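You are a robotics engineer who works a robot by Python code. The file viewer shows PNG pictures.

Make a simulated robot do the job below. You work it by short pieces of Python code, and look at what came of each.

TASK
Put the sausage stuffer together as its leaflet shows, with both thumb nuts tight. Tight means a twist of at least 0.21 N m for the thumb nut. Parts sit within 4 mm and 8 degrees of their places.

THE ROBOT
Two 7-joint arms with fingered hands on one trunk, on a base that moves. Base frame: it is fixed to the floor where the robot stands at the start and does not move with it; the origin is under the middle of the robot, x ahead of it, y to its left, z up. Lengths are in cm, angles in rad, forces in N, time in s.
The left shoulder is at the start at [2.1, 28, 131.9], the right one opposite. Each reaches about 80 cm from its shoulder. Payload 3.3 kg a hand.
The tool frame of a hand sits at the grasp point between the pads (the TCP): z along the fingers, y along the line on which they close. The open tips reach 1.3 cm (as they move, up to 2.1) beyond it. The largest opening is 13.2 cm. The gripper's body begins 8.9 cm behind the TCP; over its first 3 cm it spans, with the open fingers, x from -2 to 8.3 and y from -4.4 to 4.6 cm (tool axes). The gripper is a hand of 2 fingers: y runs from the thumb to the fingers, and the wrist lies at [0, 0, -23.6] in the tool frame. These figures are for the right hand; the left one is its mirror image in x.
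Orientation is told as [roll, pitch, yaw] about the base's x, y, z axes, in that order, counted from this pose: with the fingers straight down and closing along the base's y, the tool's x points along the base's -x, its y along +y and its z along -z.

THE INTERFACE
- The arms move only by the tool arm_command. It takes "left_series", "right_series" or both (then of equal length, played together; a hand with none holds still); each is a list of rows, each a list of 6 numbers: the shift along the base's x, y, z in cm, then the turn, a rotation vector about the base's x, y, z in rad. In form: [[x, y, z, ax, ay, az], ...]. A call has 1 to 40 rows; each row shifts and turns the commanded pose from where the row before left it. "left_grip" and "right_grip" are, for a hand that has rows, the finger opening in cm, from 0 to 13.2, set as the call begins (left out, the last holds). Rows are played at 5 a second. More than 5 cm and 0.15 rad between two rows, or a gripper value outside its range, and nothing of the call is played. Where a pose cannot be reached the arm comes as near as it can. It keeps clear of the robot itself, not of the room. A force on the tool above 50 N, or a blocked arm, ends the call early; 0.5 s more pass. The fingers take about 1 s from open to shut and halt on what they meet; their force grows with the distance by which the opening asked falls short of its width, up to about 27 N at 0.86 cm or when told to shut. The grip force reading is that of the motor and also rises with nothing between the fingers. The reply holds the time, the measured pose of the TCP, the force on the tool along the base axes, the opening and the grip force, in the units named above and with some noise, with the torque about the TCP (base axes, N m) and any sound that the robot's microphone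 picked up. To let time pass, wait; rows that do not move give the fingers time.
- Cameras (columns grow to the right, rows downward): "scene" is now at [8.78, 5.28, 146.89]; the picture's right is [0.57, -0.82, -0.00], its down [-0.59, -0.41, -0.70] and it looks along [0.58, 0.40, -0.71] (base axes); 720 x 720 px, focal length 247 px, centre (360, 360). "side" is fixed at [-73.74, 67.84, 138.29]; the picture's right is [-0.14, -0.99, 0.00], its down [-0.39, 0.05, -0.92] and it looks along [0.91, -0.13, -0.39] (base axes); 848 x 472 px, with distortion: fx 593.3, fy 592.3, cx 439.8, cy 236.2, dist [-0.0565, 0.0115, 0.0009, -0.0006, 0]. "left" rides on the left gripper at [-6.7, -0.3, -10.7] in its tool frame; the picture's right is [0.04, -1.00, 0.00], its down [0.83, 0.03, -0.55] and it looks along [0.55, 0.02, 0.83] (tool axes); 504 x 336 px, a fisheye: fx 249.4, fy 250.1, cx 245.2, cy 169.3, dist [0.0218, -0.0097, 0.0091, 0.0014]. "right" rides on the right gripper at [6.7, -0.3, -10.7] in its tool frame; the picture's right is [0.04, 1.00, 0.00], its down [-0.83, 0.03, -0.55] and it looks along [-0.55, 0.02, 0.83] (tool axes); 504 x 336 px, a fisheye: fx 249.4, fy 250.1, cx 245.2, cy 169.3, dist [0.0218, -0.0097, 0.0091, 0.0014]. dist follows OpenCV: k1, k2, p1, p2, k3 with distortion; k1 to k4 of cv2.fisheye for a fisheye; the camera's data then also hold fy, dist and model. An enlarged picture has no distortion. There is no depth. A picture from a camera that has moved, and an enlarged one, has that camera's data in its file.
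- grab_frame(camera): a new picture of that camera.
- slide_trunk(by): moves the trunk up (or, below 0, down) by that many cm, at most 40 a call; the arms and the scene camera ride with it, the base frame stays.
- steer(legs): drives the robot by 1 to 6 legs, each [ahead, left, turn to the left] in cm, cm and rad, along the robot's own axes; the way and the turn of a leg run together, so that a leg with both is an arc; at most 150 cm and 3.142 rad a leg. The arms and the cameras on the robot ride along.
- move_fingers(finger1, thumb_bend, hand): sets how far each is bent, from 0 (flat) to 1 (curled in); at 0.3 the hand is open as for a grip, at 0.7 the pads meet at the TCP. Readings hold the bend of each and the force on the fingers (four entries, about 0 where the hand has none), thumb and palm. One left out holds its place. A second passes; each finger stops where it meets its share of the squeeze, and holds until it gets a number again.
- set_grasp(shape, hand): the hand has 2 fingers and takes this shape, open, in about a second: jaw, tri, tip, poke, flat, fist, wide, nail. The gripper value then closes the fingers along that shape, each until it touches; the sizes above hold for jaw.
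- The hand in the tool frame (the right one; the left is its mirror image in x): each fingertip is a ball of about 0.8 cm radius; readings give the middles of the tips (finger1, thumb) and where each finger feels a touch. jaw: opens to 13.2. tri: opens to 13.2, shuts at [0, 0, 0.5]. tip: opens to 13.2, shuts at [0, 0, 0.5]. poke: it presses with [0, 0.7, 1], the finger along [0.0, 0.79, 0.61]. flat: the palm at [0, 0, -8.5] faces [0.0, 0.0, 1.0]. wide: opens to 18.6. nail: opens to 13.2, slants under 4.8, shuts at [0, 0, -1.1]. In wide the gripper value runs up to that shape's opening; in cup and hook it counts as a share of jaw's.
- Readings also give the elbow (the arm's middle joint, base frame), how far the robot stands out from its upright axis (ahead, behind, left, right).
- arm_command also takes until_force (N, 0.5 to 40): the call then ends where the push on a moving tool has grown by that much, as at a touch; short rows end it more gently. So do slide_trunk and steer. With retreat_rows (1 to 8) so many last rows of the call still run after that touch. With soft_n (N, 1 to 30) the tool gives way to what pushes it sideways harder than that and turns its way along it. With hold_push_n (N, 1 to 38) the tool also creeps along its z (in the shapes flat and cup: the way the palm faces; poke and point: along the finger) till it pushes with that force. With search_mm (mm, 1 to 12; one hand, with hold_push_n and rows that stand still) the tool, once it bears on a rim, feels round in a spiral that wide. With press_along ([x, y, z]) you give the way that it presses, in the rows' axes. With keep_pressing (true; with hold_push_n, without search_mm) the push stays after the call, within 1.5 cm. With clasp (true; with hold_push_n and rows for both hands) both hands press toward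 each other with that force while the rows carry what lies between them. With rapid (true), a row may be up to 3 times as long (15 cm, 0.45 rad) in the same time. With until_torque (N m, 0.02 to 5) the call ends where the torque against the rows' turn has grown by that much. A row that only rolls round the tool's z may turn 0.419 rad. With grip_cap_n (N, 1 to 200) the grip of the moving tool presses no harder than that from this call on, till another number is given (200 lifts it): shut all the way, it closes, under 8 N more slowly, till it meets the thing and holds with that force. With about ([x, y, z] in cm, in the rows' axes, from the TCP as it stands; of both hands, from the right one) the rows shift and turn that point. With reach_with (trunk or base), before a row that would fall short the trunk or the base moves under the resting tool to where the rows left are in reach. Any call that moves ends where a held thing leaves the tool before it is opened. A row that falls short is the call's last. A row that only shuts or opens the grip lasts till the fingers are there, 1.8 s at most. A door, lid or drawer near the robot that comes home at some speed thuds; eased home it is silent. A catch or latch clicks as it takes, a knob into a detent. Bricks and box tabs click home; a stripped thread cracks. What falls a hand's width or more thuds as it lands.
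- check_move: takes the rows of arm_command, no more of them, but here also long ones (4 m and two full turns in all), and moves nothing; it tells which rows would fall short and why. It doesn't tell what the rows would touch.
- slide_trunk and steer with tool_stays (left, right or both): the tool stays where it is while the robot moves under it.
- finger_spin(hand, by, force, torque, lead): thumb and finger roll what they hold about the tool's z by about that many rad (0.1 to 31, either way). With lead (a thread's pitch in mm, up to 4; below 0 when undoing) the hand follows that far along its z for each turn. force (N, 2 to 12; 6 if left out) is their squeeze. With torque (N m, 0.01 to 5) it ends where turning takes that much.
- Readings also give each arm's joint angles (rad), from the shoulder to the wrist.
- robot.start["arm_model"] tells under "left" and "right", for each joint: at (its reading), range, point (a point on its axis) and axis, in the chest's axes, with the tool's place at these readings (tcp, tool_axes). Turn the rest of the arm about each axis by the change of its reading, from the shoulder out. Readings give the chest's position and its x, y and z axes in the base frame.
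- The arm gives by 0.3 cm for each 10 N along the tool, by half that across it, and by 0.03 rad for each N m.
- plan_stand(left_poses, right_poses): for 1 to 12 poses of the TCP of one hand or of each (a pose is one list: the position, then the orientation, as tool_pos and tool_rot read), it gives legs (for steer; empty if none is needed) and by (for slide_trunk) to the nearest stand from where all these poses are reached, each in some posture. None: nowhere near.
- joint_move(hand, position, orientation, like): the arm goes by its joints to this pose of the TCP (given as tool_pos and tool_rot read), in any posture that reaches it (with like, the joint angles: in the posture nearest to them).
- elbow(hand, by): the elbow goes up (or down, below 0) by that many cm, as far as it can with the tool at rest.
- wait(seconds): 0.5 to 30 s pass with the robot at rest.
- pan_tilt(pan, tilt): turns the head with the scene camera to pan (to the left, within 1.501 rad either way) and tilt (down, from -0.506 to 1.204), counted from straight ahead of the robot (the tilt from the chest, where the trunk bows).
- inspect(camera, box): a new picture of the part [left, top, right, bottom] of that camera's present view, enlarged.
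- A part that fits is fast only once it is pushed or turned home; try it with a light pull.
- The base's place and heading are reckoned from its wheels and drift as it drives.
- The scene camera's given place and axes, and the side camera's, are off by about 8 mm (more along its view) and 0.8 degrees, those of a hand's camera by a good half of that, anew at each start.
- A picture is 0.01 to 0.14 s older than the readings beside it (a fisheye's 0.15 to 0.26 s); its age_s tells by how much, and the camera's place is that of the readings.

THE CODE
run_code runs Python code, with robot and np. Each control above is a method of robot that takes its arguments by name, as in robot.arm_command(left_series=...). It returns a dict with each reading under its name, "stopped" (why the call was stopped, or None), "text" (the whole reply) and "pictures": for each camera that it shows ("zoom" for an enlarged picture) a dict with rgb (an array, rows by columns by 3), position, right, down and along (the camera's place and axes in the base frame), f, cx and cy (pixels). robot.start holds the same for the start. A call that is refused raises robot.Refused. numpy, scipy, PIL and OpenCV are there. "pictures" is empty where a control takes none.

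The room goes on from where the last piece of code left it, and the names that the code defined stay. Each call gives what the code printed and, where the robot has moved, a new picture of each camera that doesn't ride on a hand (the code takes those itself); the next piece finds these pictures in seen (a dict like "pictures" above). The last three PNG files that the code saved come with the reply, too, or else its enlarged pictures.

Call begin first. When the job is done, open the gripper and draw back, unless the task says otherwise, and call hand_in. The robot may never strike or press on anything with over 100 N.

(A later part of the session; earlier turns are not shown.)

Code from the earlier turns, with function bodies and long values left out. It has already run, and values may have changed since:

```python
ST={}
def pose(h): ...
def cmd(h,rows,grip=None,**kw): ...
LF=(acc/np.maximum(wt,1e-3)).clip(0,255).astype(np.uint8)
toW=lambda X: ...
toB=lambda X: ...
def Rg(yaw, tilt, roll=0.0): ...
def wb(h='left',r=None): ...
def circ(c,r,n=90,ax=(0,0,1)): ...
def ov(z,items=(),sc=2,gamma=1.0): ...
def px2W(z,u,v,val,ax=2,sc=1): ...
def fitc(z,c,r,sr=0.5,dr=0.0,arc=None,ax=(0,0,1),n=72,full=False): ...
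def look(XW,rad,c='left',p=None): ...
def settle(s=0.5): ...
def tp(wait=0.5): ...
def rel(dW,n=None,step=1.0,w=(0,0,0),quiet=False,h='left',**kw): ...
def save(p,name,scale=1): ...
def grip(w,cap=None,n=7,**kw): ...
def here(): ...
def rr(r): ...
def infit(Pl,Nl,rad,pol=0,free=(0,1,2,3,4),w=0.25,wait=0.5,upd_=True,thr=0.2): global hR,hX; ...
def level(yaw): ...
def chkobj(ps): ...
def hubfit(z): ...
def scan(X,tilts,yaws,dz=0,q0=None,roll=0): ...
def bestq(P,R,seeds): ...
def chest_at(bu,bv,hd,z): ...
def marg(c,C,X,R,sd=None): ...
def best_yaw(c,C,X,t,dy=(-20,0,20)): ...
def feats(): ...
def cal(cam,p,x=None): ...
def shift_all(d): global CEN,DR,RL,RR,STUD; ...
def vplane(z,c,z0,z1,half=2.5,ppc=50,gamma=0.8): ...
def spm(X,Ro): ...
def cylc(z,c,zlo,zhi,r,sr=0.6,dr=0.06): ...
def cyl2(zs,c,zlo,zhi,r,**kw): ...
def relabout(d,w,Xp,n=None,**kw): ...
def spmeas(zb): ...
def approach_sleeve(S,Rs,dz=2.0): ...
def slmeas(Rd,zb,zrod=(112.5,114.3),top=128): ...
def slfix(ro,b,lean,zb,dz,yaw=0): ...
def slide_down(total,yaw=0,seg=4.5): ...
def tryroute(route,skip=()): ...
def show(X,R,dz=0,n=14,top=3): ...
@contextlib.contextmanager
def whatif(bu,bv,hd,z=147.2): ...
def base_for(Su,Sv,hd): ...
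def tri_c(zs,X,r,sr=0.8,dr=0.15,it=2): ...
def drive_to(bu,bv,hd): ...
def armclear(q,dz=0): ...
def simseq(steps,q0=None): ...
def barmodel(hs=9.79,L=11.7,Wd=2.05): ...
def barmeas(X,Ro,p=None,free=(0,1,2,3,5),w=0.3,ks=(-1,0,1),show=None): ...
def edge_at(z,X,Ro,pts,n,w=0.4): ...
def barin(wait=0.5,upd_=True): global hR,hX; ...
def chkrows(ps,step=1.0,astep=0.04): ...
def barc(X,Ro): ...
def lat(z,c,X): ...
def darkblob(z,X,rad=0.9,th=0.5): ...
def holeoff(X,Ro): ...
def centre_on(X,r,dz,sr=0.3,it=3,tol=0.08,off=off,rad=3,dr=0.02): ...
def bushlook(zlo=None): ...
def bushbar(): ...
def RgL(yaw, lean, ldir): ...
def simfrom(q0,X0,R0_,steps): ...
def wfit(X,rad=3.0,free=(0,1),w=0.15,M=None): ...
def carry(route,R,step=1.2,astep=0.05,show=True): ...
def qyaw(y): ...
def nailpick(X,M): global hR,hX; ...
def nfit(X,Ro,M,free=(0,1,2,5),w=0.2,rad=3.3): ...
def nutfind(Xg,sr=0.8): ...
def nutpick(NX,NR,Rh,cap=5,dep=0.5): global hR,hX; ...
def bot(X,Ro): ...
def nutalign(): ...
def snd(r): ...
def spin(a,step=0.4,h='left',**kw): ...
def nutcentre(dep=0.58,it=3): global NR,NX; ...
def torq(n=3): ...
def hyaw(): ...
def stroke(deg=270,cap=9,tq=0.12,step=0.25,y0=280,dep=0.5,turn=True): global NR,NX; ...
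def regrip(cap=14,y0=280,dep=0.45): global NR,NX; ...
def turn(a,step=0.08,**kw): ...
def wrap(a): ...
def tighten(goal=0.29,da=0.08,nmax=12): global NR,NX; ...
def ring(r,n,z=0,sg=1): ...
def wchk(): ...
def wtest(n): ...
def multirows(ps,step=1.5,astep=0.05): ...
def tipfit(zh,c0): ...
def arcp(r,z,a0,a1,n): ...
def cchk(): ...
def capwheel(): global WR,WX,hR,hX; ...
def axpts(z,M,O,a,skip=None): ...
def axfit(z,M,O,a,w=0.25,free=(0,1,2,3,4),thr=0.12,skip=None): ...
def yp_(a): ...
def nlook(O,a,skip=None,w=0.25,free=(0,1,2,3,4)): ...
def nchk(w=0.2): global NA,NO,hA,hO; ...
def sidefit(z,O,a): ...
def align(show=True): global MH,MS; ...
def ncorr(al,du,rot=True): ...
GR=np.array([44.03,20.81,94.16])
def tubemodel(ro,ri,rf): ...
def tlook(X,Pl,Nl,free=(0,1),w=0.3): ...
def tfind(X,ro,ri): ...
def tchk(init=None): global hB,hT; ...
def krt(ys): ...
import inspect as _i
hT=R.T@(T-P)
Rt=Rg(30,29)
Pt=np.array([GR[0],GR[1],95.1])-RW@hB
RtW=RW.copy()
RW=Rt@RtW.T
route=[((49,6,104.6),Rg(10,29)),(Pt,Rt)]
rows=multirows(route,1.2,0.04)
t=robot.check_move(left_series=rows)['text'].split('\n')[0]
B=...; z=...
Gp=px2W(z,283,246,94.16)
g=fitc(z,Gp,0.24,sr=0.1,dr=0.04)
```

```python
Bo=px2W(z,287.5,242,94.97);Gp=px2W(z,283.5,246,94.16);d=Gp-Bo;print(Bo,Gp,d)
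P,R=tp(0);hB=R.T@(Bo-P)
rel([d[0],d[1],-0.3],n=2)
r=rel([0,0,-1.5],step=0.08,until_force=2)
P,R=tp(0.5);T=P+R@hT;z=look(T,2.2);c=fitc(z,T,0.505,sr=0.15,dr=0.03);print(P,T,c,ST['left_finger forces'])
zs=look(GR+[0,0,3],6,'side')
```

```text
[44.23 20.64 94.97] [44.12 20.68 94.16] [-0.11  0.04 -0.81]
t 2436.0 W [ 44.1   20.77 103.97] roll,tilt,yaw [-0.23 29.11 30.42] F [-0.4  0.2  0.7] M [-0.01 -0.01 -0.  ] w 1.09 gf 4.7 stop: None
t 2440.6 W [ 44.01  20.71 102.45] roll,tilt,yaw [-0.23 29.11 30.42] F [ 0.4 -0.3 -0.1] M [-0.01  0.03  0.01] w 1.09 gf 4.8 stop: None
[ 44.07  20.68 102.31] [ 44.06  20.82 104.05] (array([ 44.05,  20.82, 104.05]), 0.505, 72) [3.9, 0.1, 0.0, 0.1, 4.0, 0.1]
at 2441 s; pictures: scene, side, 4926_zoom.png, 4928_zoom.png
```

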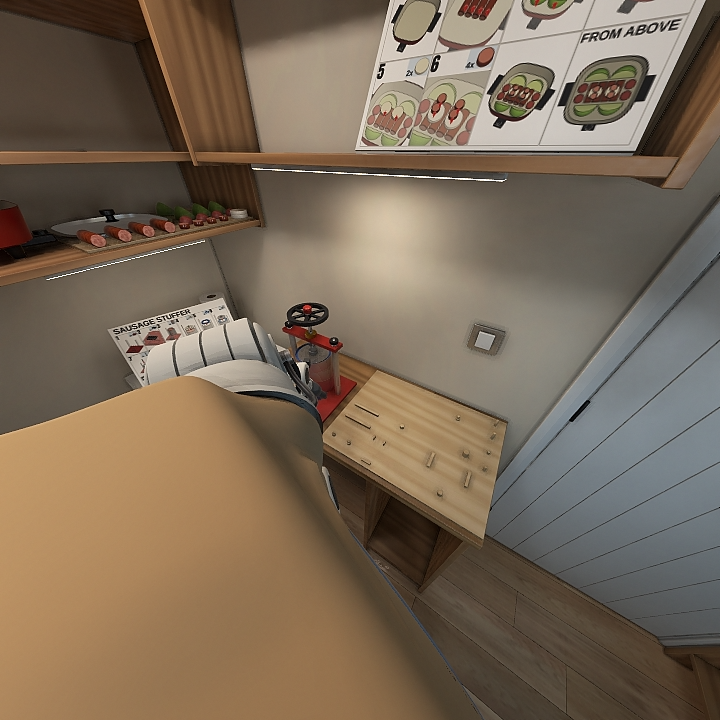

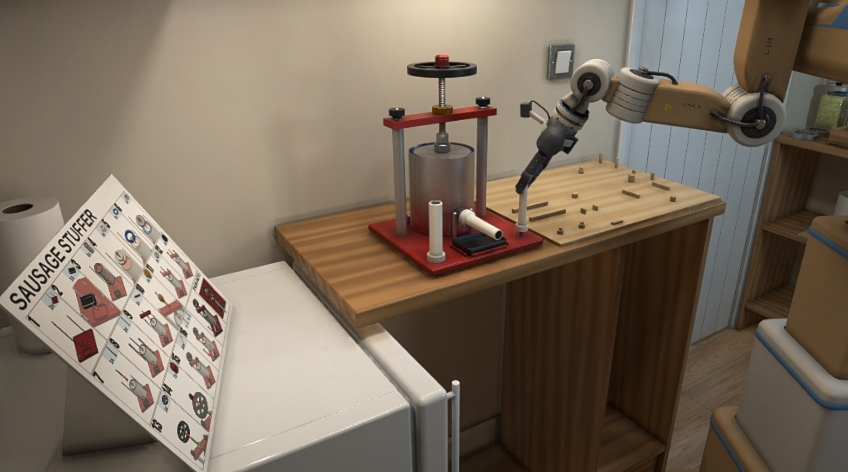

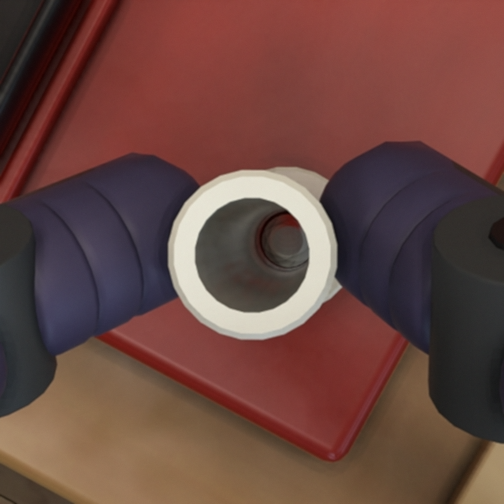

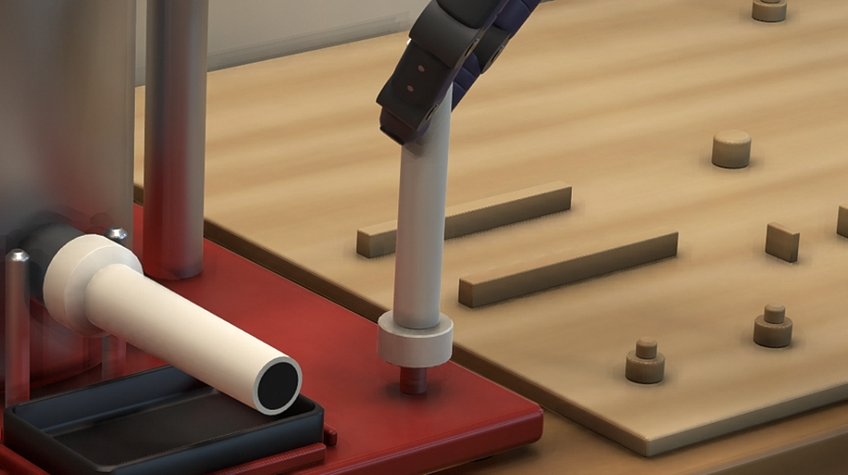

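```python
r=rel([0.04,-0.06,-1.6],step=0.07,until_force=2)
P,R=tp(0.7);T=P+R@hT;z=look(T,2.2);c=fitc(z,T,0.505,sr=0.15,dr=0.03);print(P,T,c,ST['left_finger forces'],toW(ST['left_ft_force']))
zs=look(GR+[0,0,3],6,'side')
```

```text
t 2446.4 W [ 43.97  20.65 100.84] roll,tilt,yaw [-0.23 29.16 30.25] F [ 0.4 -0.3  1.4] M [ 0.01 -0.01 -0.01] w 1.18 gf 4.4 stop: stopped in row 23 (left hand): the force on the tool changed by as much as was asked; the commanded pose now lies on the row's line, as far along as the tool got
[ 43.89  20.72 101.02] [ 43.88  20.86 102.77] (array([ 43.84,  20.83, 102.77]), 0.507, 72) [4.4, 0.0, 0.0, 0.1, 4.7, 0.0] [ 0.32 -0.26  0.7 ]
at 2447 s; pictures: scene, side, 4934_zoom.png, 4936_zoom.png
```

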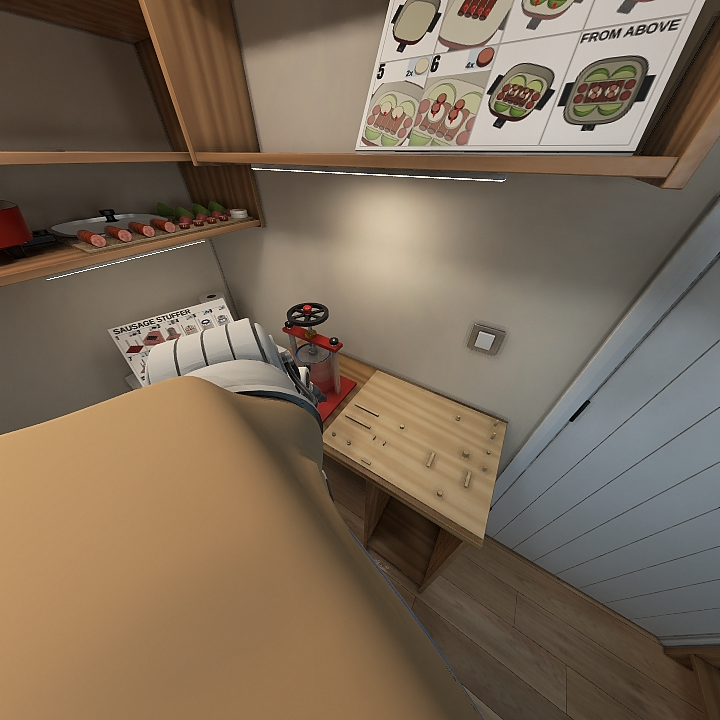

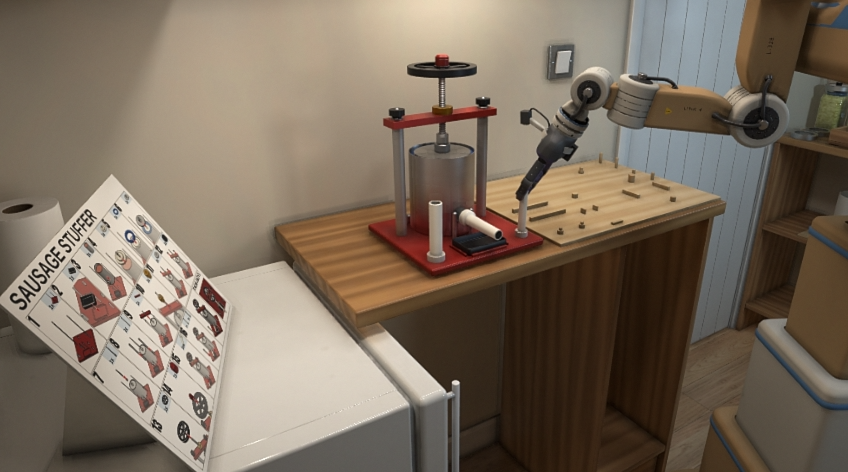

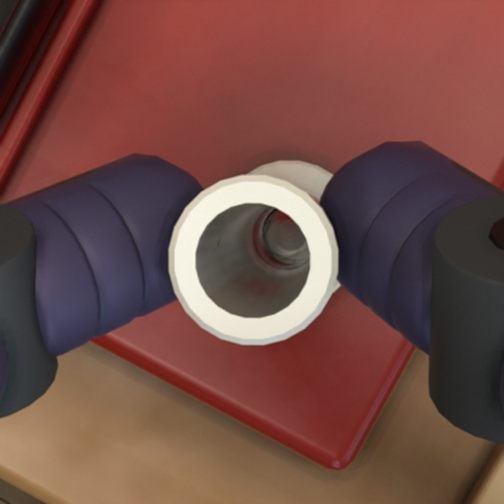

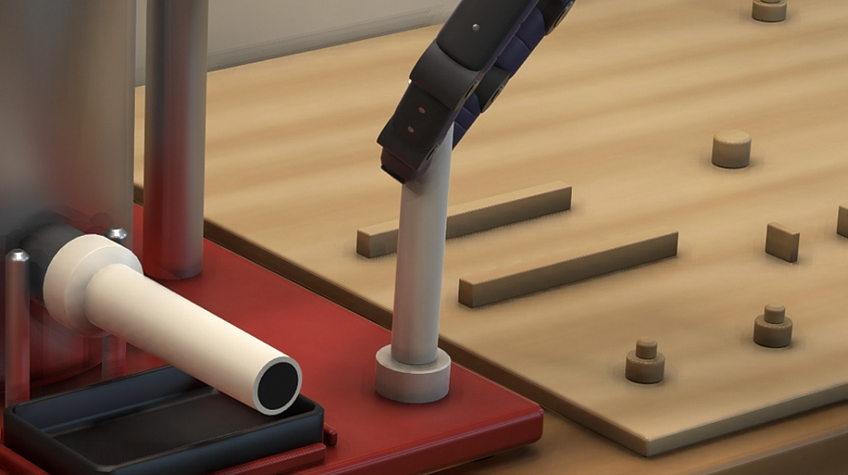

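```python
grip(3.2)
z0=look(np.array([44.03,20.8,102.7]),2.2)
r=rel([0,0,6.5],step=0.6,until_force=3)
settle(0.7)
z=look(np.array([44.03,20.8,102.7]),3)
c=fitc(z,np.array([44.03,20.8,102.7]),0.505,sr=0.4,dr=0.03);print(c)
zs=look(GR+[0,0,3],6,'side')
```

```text
t 2449.5 W [ 43.89  20.7  101.09] roll,tilt,yaw [-0.17 29.16 30.31] F [-0.1  0.1  0. ] M [ 0.02  0.   -0.01] w 3.12 gf 0.2 stop: None
  fingers [0.1, 0.1, 0.1, 0.1, 0.1, 0.0] [[0.04, 2.42, 0.49], [0.03, -2.34, 0.4]]
t 2452.6 W [ 43.93  20.67 107.59] roll,tilt,yaw [-0.17 29.34 30.42] F [-0.1  0.4 -0.3] M [ 0.    0.01 -0.02] w 3.12 gf 0.1 stop: None
(array([ 44.09,  20.69, 102.7 ]), 0.511, 72)
at 2453 s; pictures: scene, side, 4940_zoom.png, 4944_zoom.png, 4946_zoom.png
```

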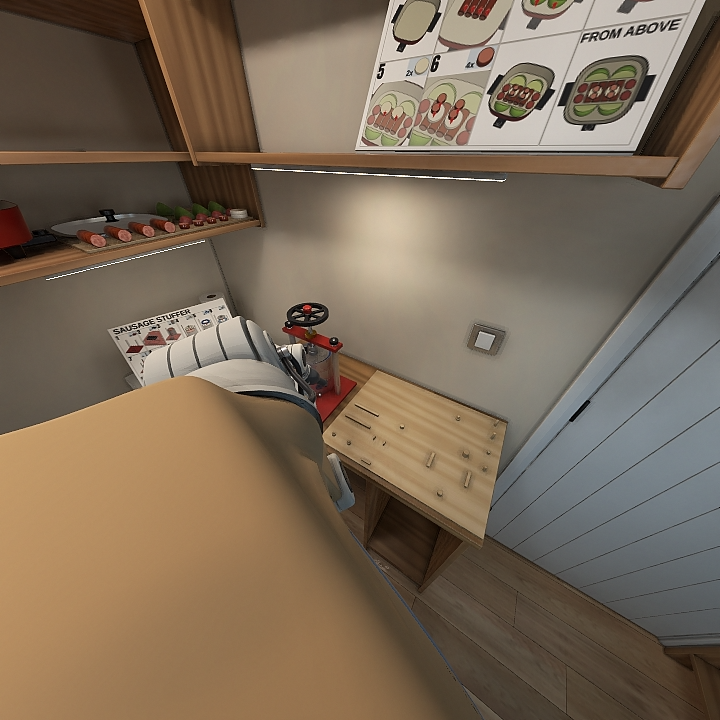

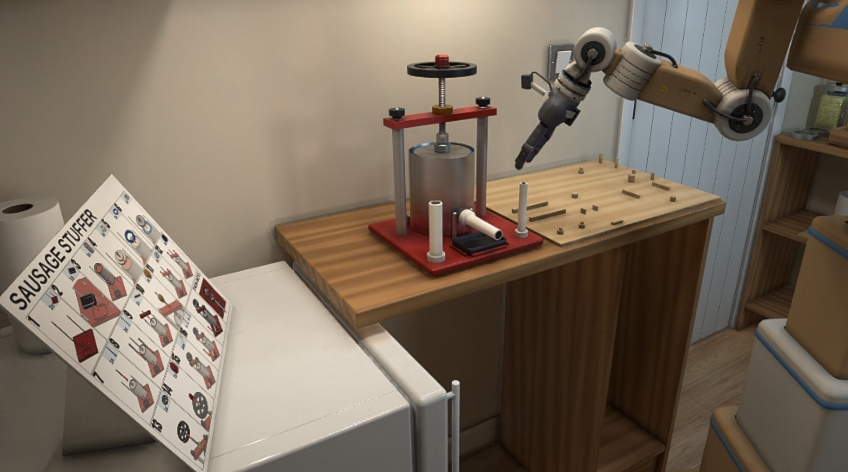

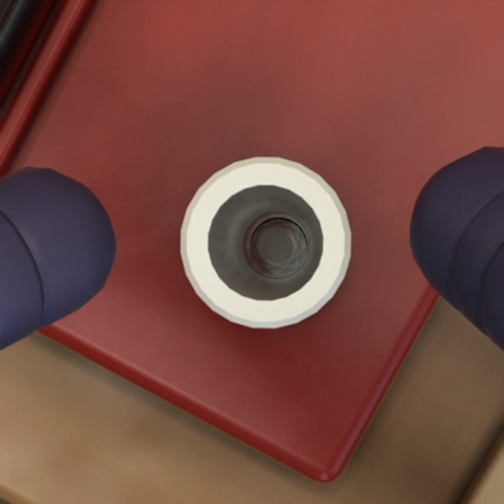

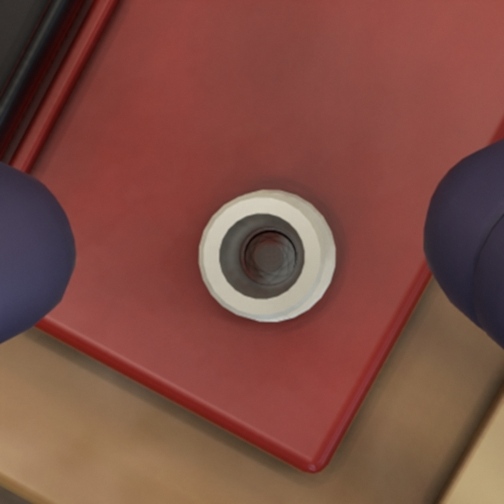

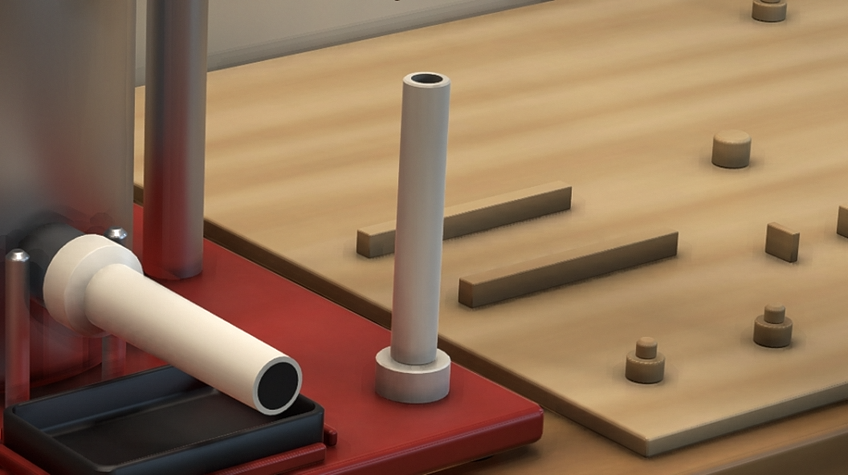

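```python
route=[((45,10,110),Rg(20,29)),((47,-4,114),Rg(5,29))]
rows=multirows(route,1.5,0.05);print(len(rows))
t=robot.check_move(left_series=rows)['text'].split('\n')[0];print(t)
if 'every row' in t:
    r=cmd('left',rows,until_force=6);wb('left',r)
    grip(10.0,200)
za=look(np.array([53,30.6,108]),36,'side')
print(type(LF), getattr(LF,'shape',None))
save(za,'a.png',1.6);save(LF,'b.png',1)
```

```text
18
every row is in reach
t 2464.7 W [ 46.86  -3.93 113.99] roll,tilt,yaw [ 0.11 28.99  4.7 ] F [ 0.3 -0.5  0.3] M [0.02 0.01 0.  ] w 3.12 gf 0.1 stop: None
t 2467.1 W [ 46.88  -3.96 113.98] roll,tilt,yaw [-0.   28.99  4.81] F [-0.1 -0.3  0.2] M [ 0.01 -0.01 -0.  ] w 9.98 gf 0.1 stop: None
  fingers [0.0, 0.0, 0.1, 0.1, 0.0, 0.0] [[-0.15, 5.77, 0.57], [0.03, -5.87, 0.56]]
<class 'numpy.ndarray'> (1680, 2400, 3)
at 2467 s; pictures: scene, side, a.png, b.png
```

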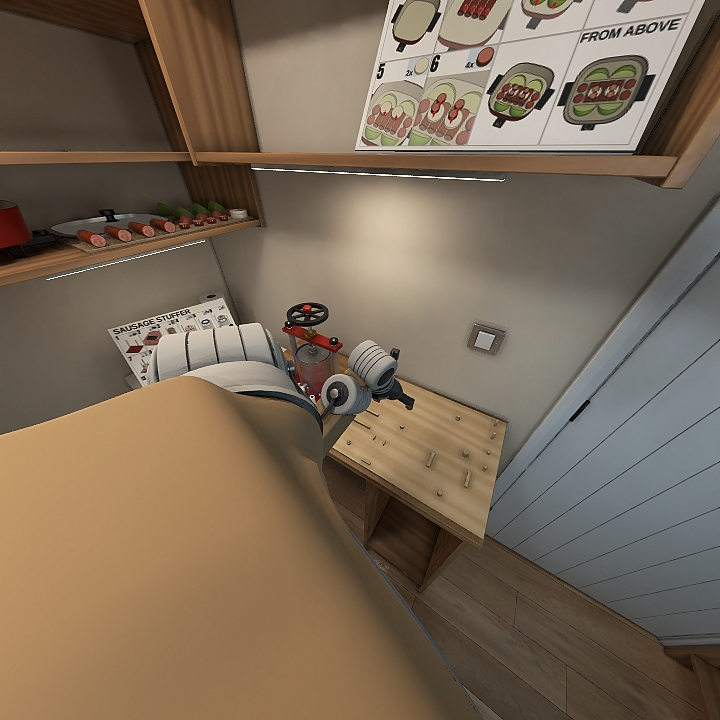

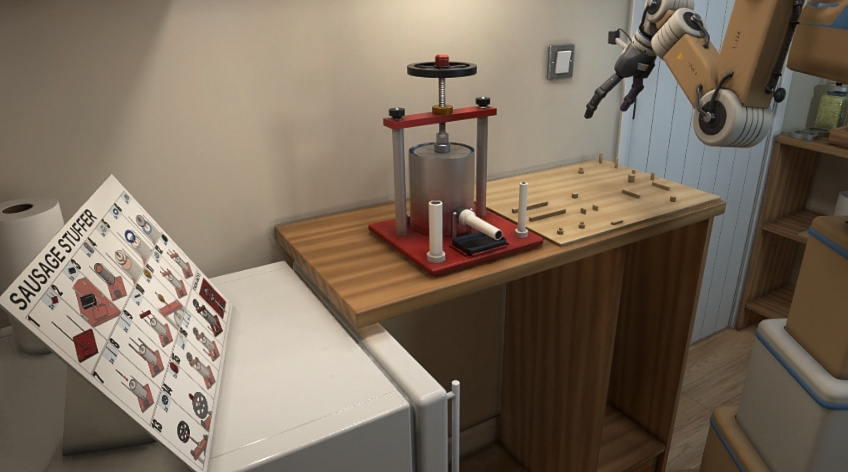

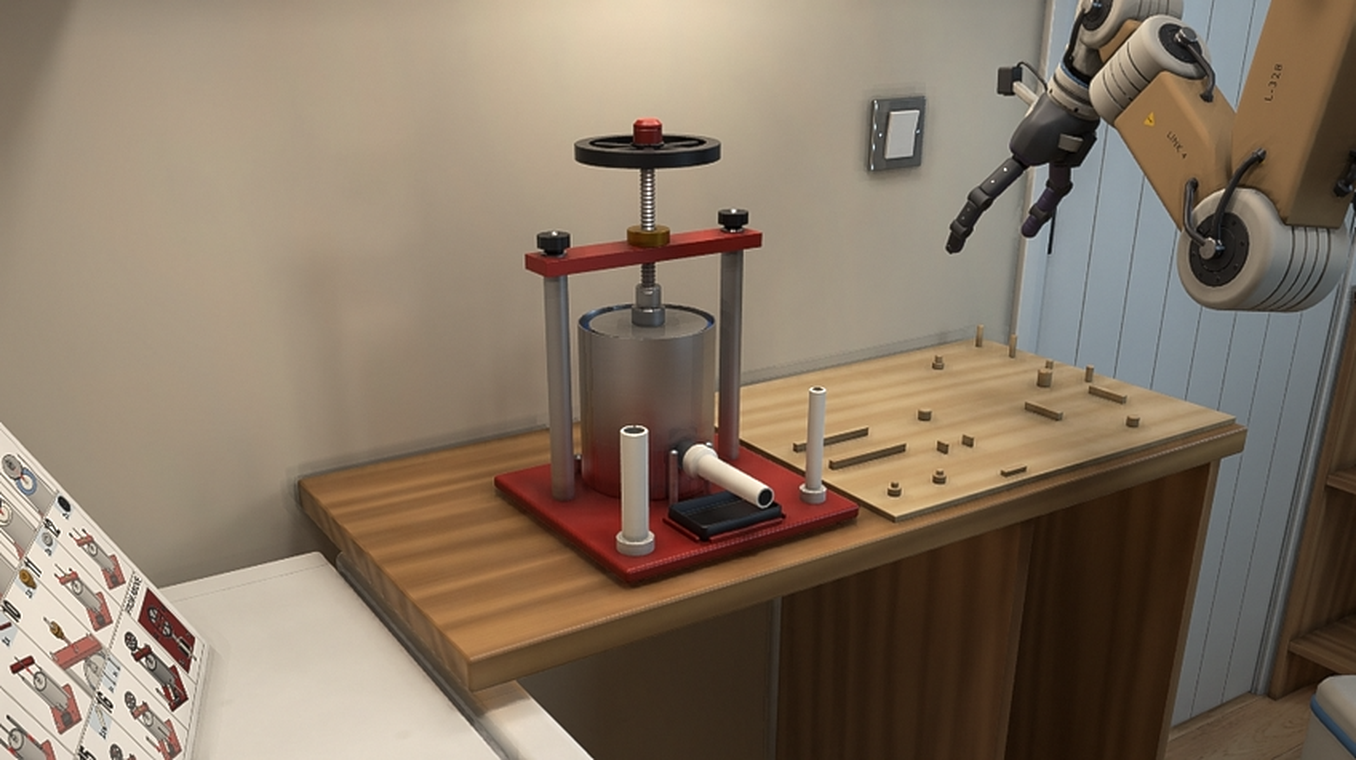

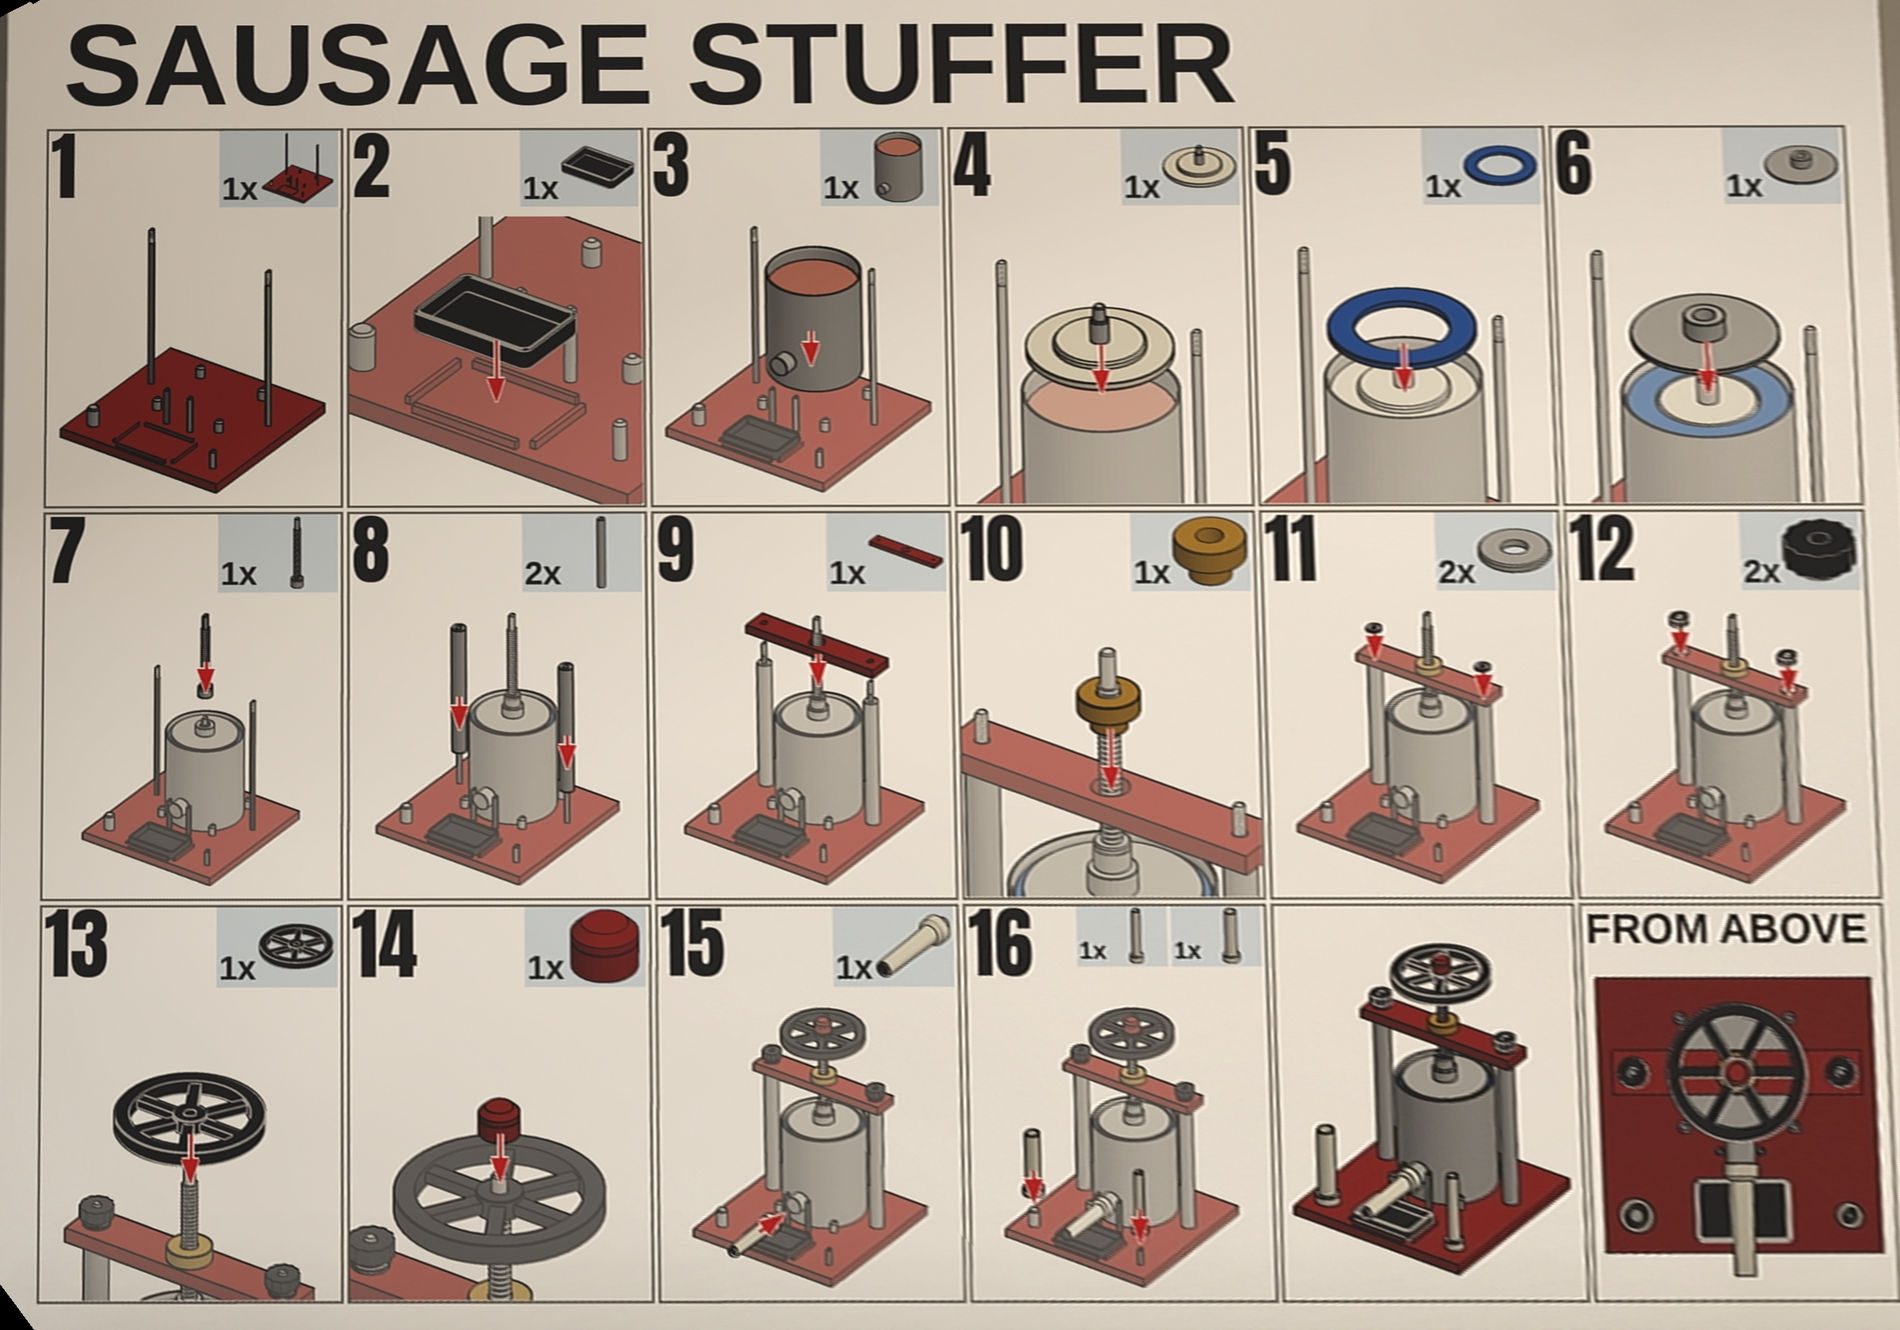

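```python
settle(4)
z1=look(np.array([57.6,30.6,118.5]),11,'side')
z2=look(np.array([47,30.6,97]),12,'side')
z3=look(np.array([57.6,30.6,116]),16,'scene')
save(z1,'a.png',1.7);save(z2,'b.png',1.7);save(z3,'c.png',1.3)
print(ST['t'],ST['left_opening'] if 'left_opening' in ST else [k for k in ST])
```

```text
2471.1 ['stopped', 'text', 't', 'left_tool_pos', 'left_tool_rot', 'left_ft_force', 'left_moment', 'left_width', 'left_grasp_force', 'left_shape', 'left_bend', 'left_finger forces', 'left_fingertips', 'left_joint angles', 'left_elbow', 'right_tool_pos', 'right_tool_rot', 'right_ft_force', 'right_moment', 'right_width', 'right_grasp_force', 'right_shape', 'right_bend', 'right_finger forces', 'right_fingertips', 'right_joint angles', 'right_elbow', 'trunk travel left (down, up)', 'robot x, y, heading', 'stands out', 'chest position', 'chest axes', 'head pan, tilt', 'arm_model', "right joints allow a turn about the tool's z of", 'left hand out of reach, approached as far as the arm can', "left joints allow a turn about the tool's z of", 'left_mean force', 'right_mean force', 'stopped in row 11 (left hand)', 'stopped in row 8 (left hand)', 'stopped in row 1 (left hand)', 'stopped in row 12 (left hand)', 'stopped in row 3 (left hand)', 'stopped in row 6 (left hand)', 'stopped in row 5 (left hand)', 'stopped in row 15 (left hand)', 'heard', 'stopped in row 17 (left hand)', 'stopped in row 13 (left hand)', 'stopped in row 14 (left hand)', 'stopped in row 9 (left hand)', 'stopped in row 16 (left hand)', 'stopped in row 10 (left hand)', 'stopped in row 4 (left hand)', 'stopped in row 20 (left hand)', 'stopped in row 7 (left hand)', 'stopped in row 23 (left hand)']
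at 2471 s; pictures: scene, side, a.png, b.png, c.png
```

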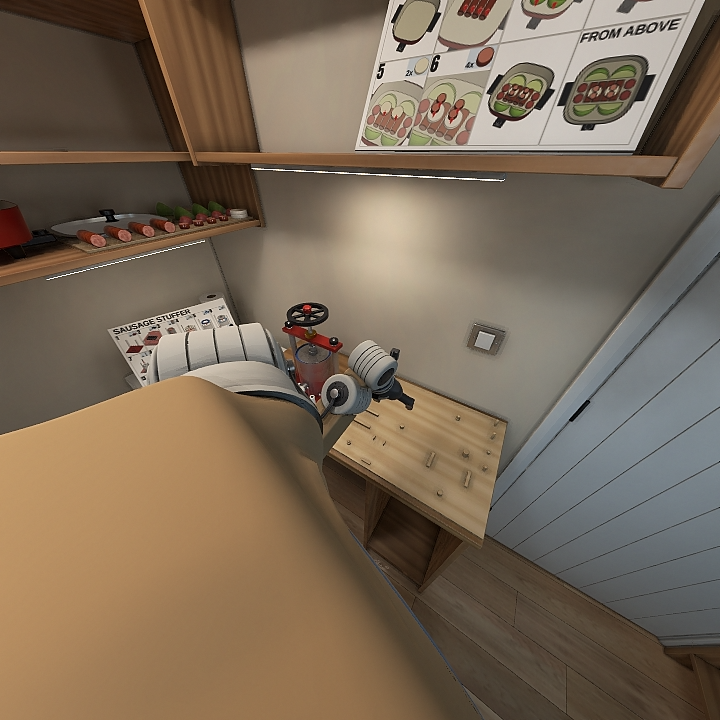

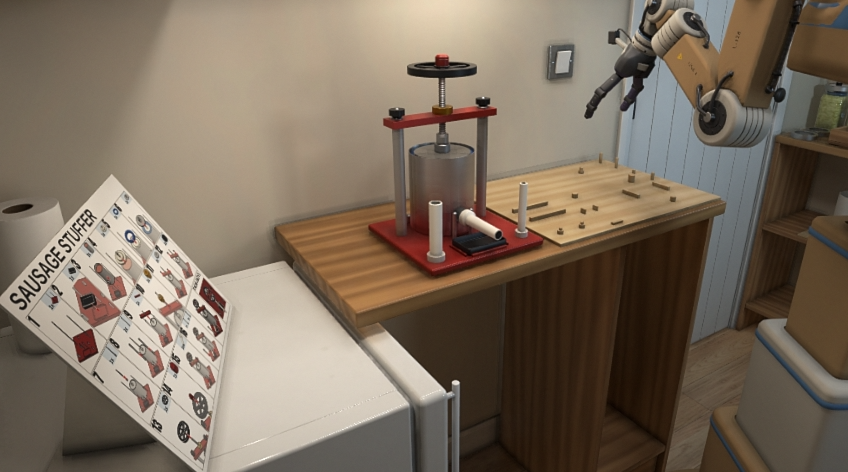

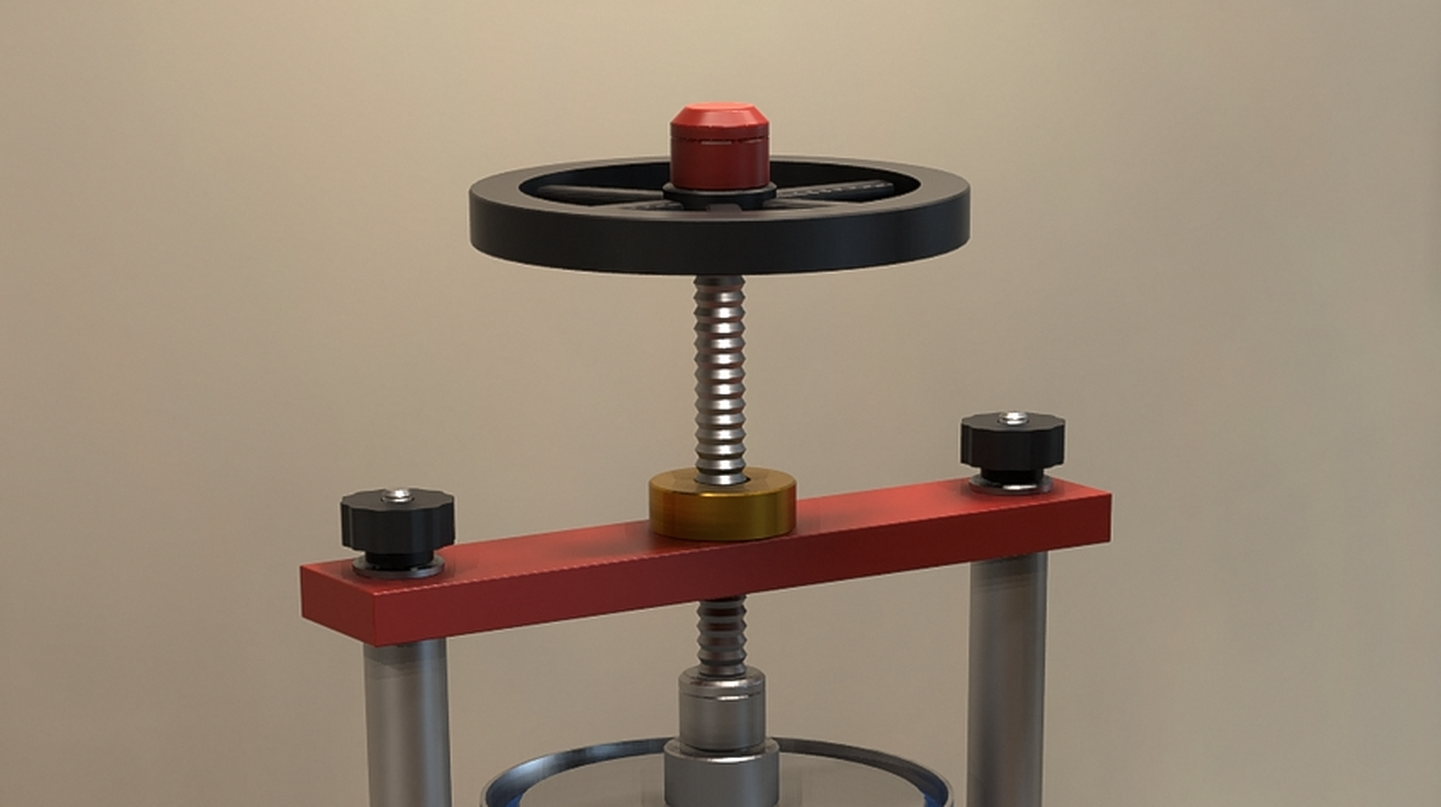

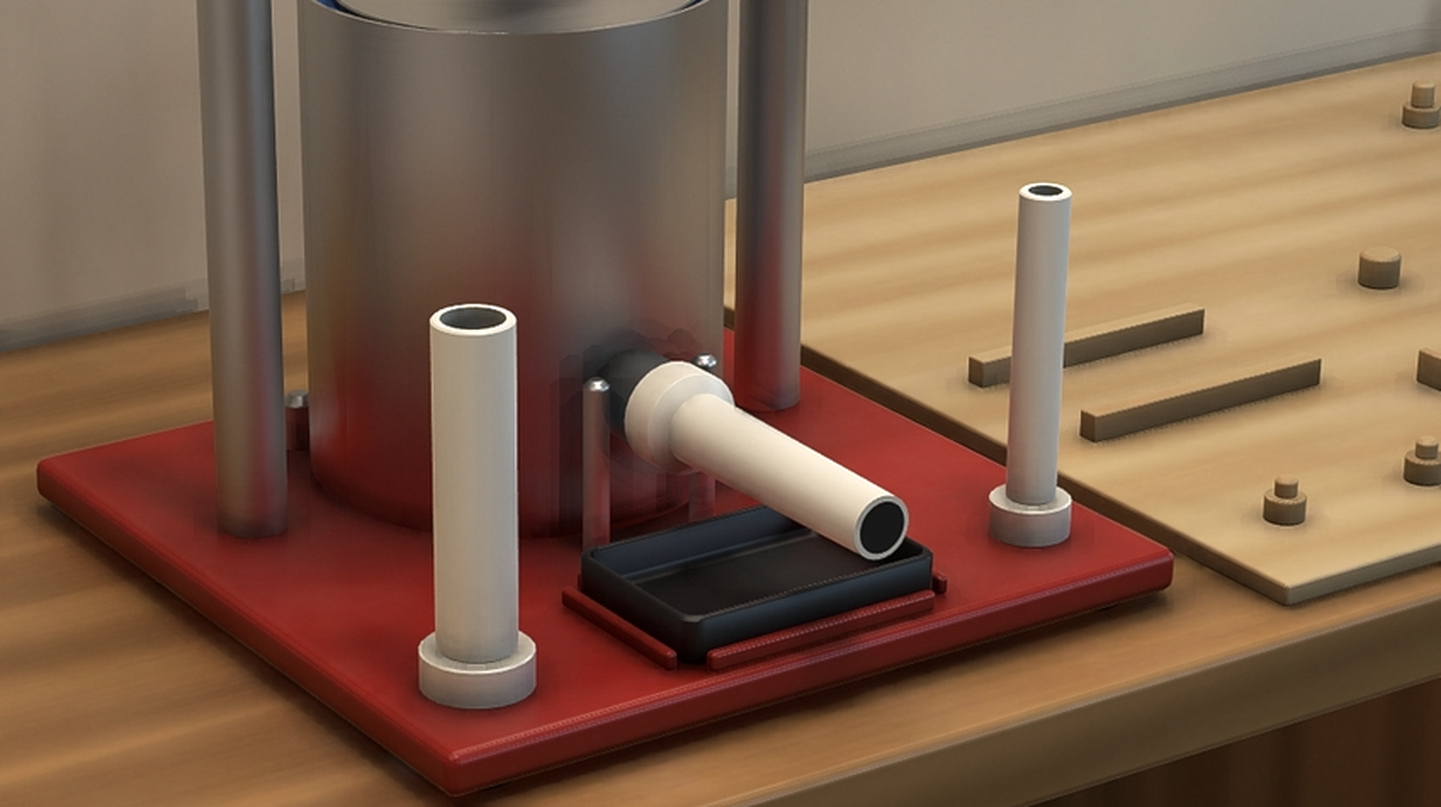

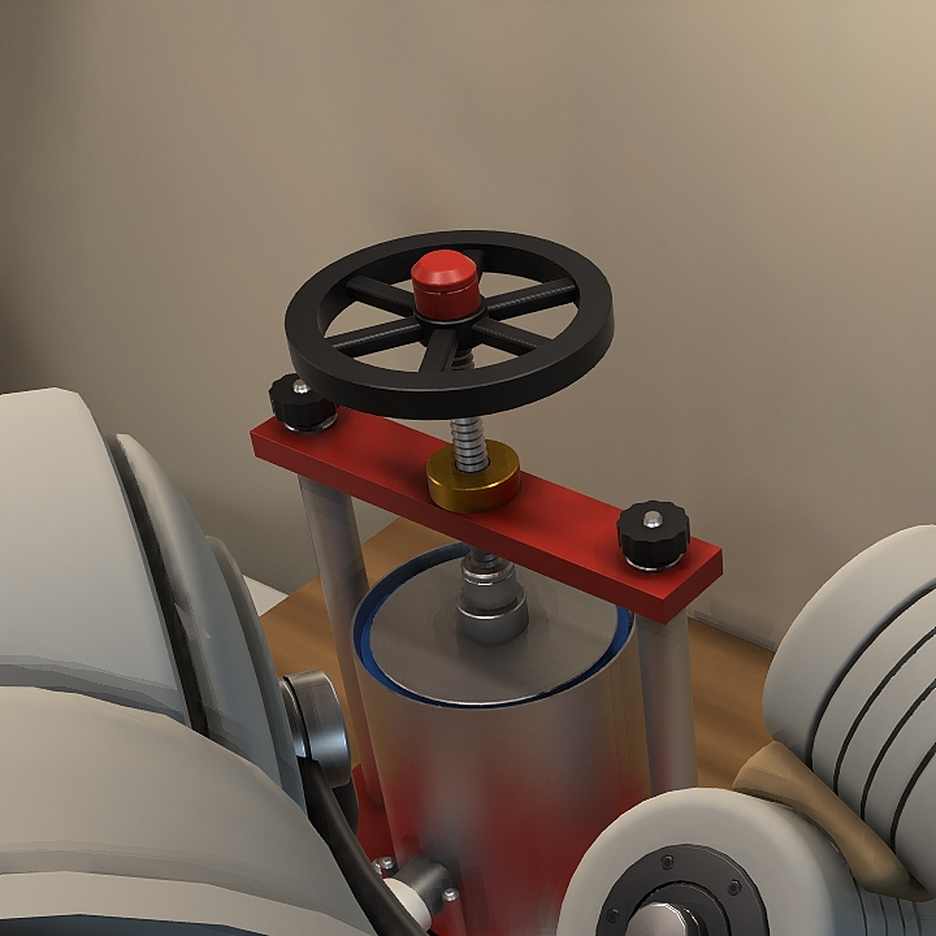

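Request:
hand_in()

```text
Handed in.
```

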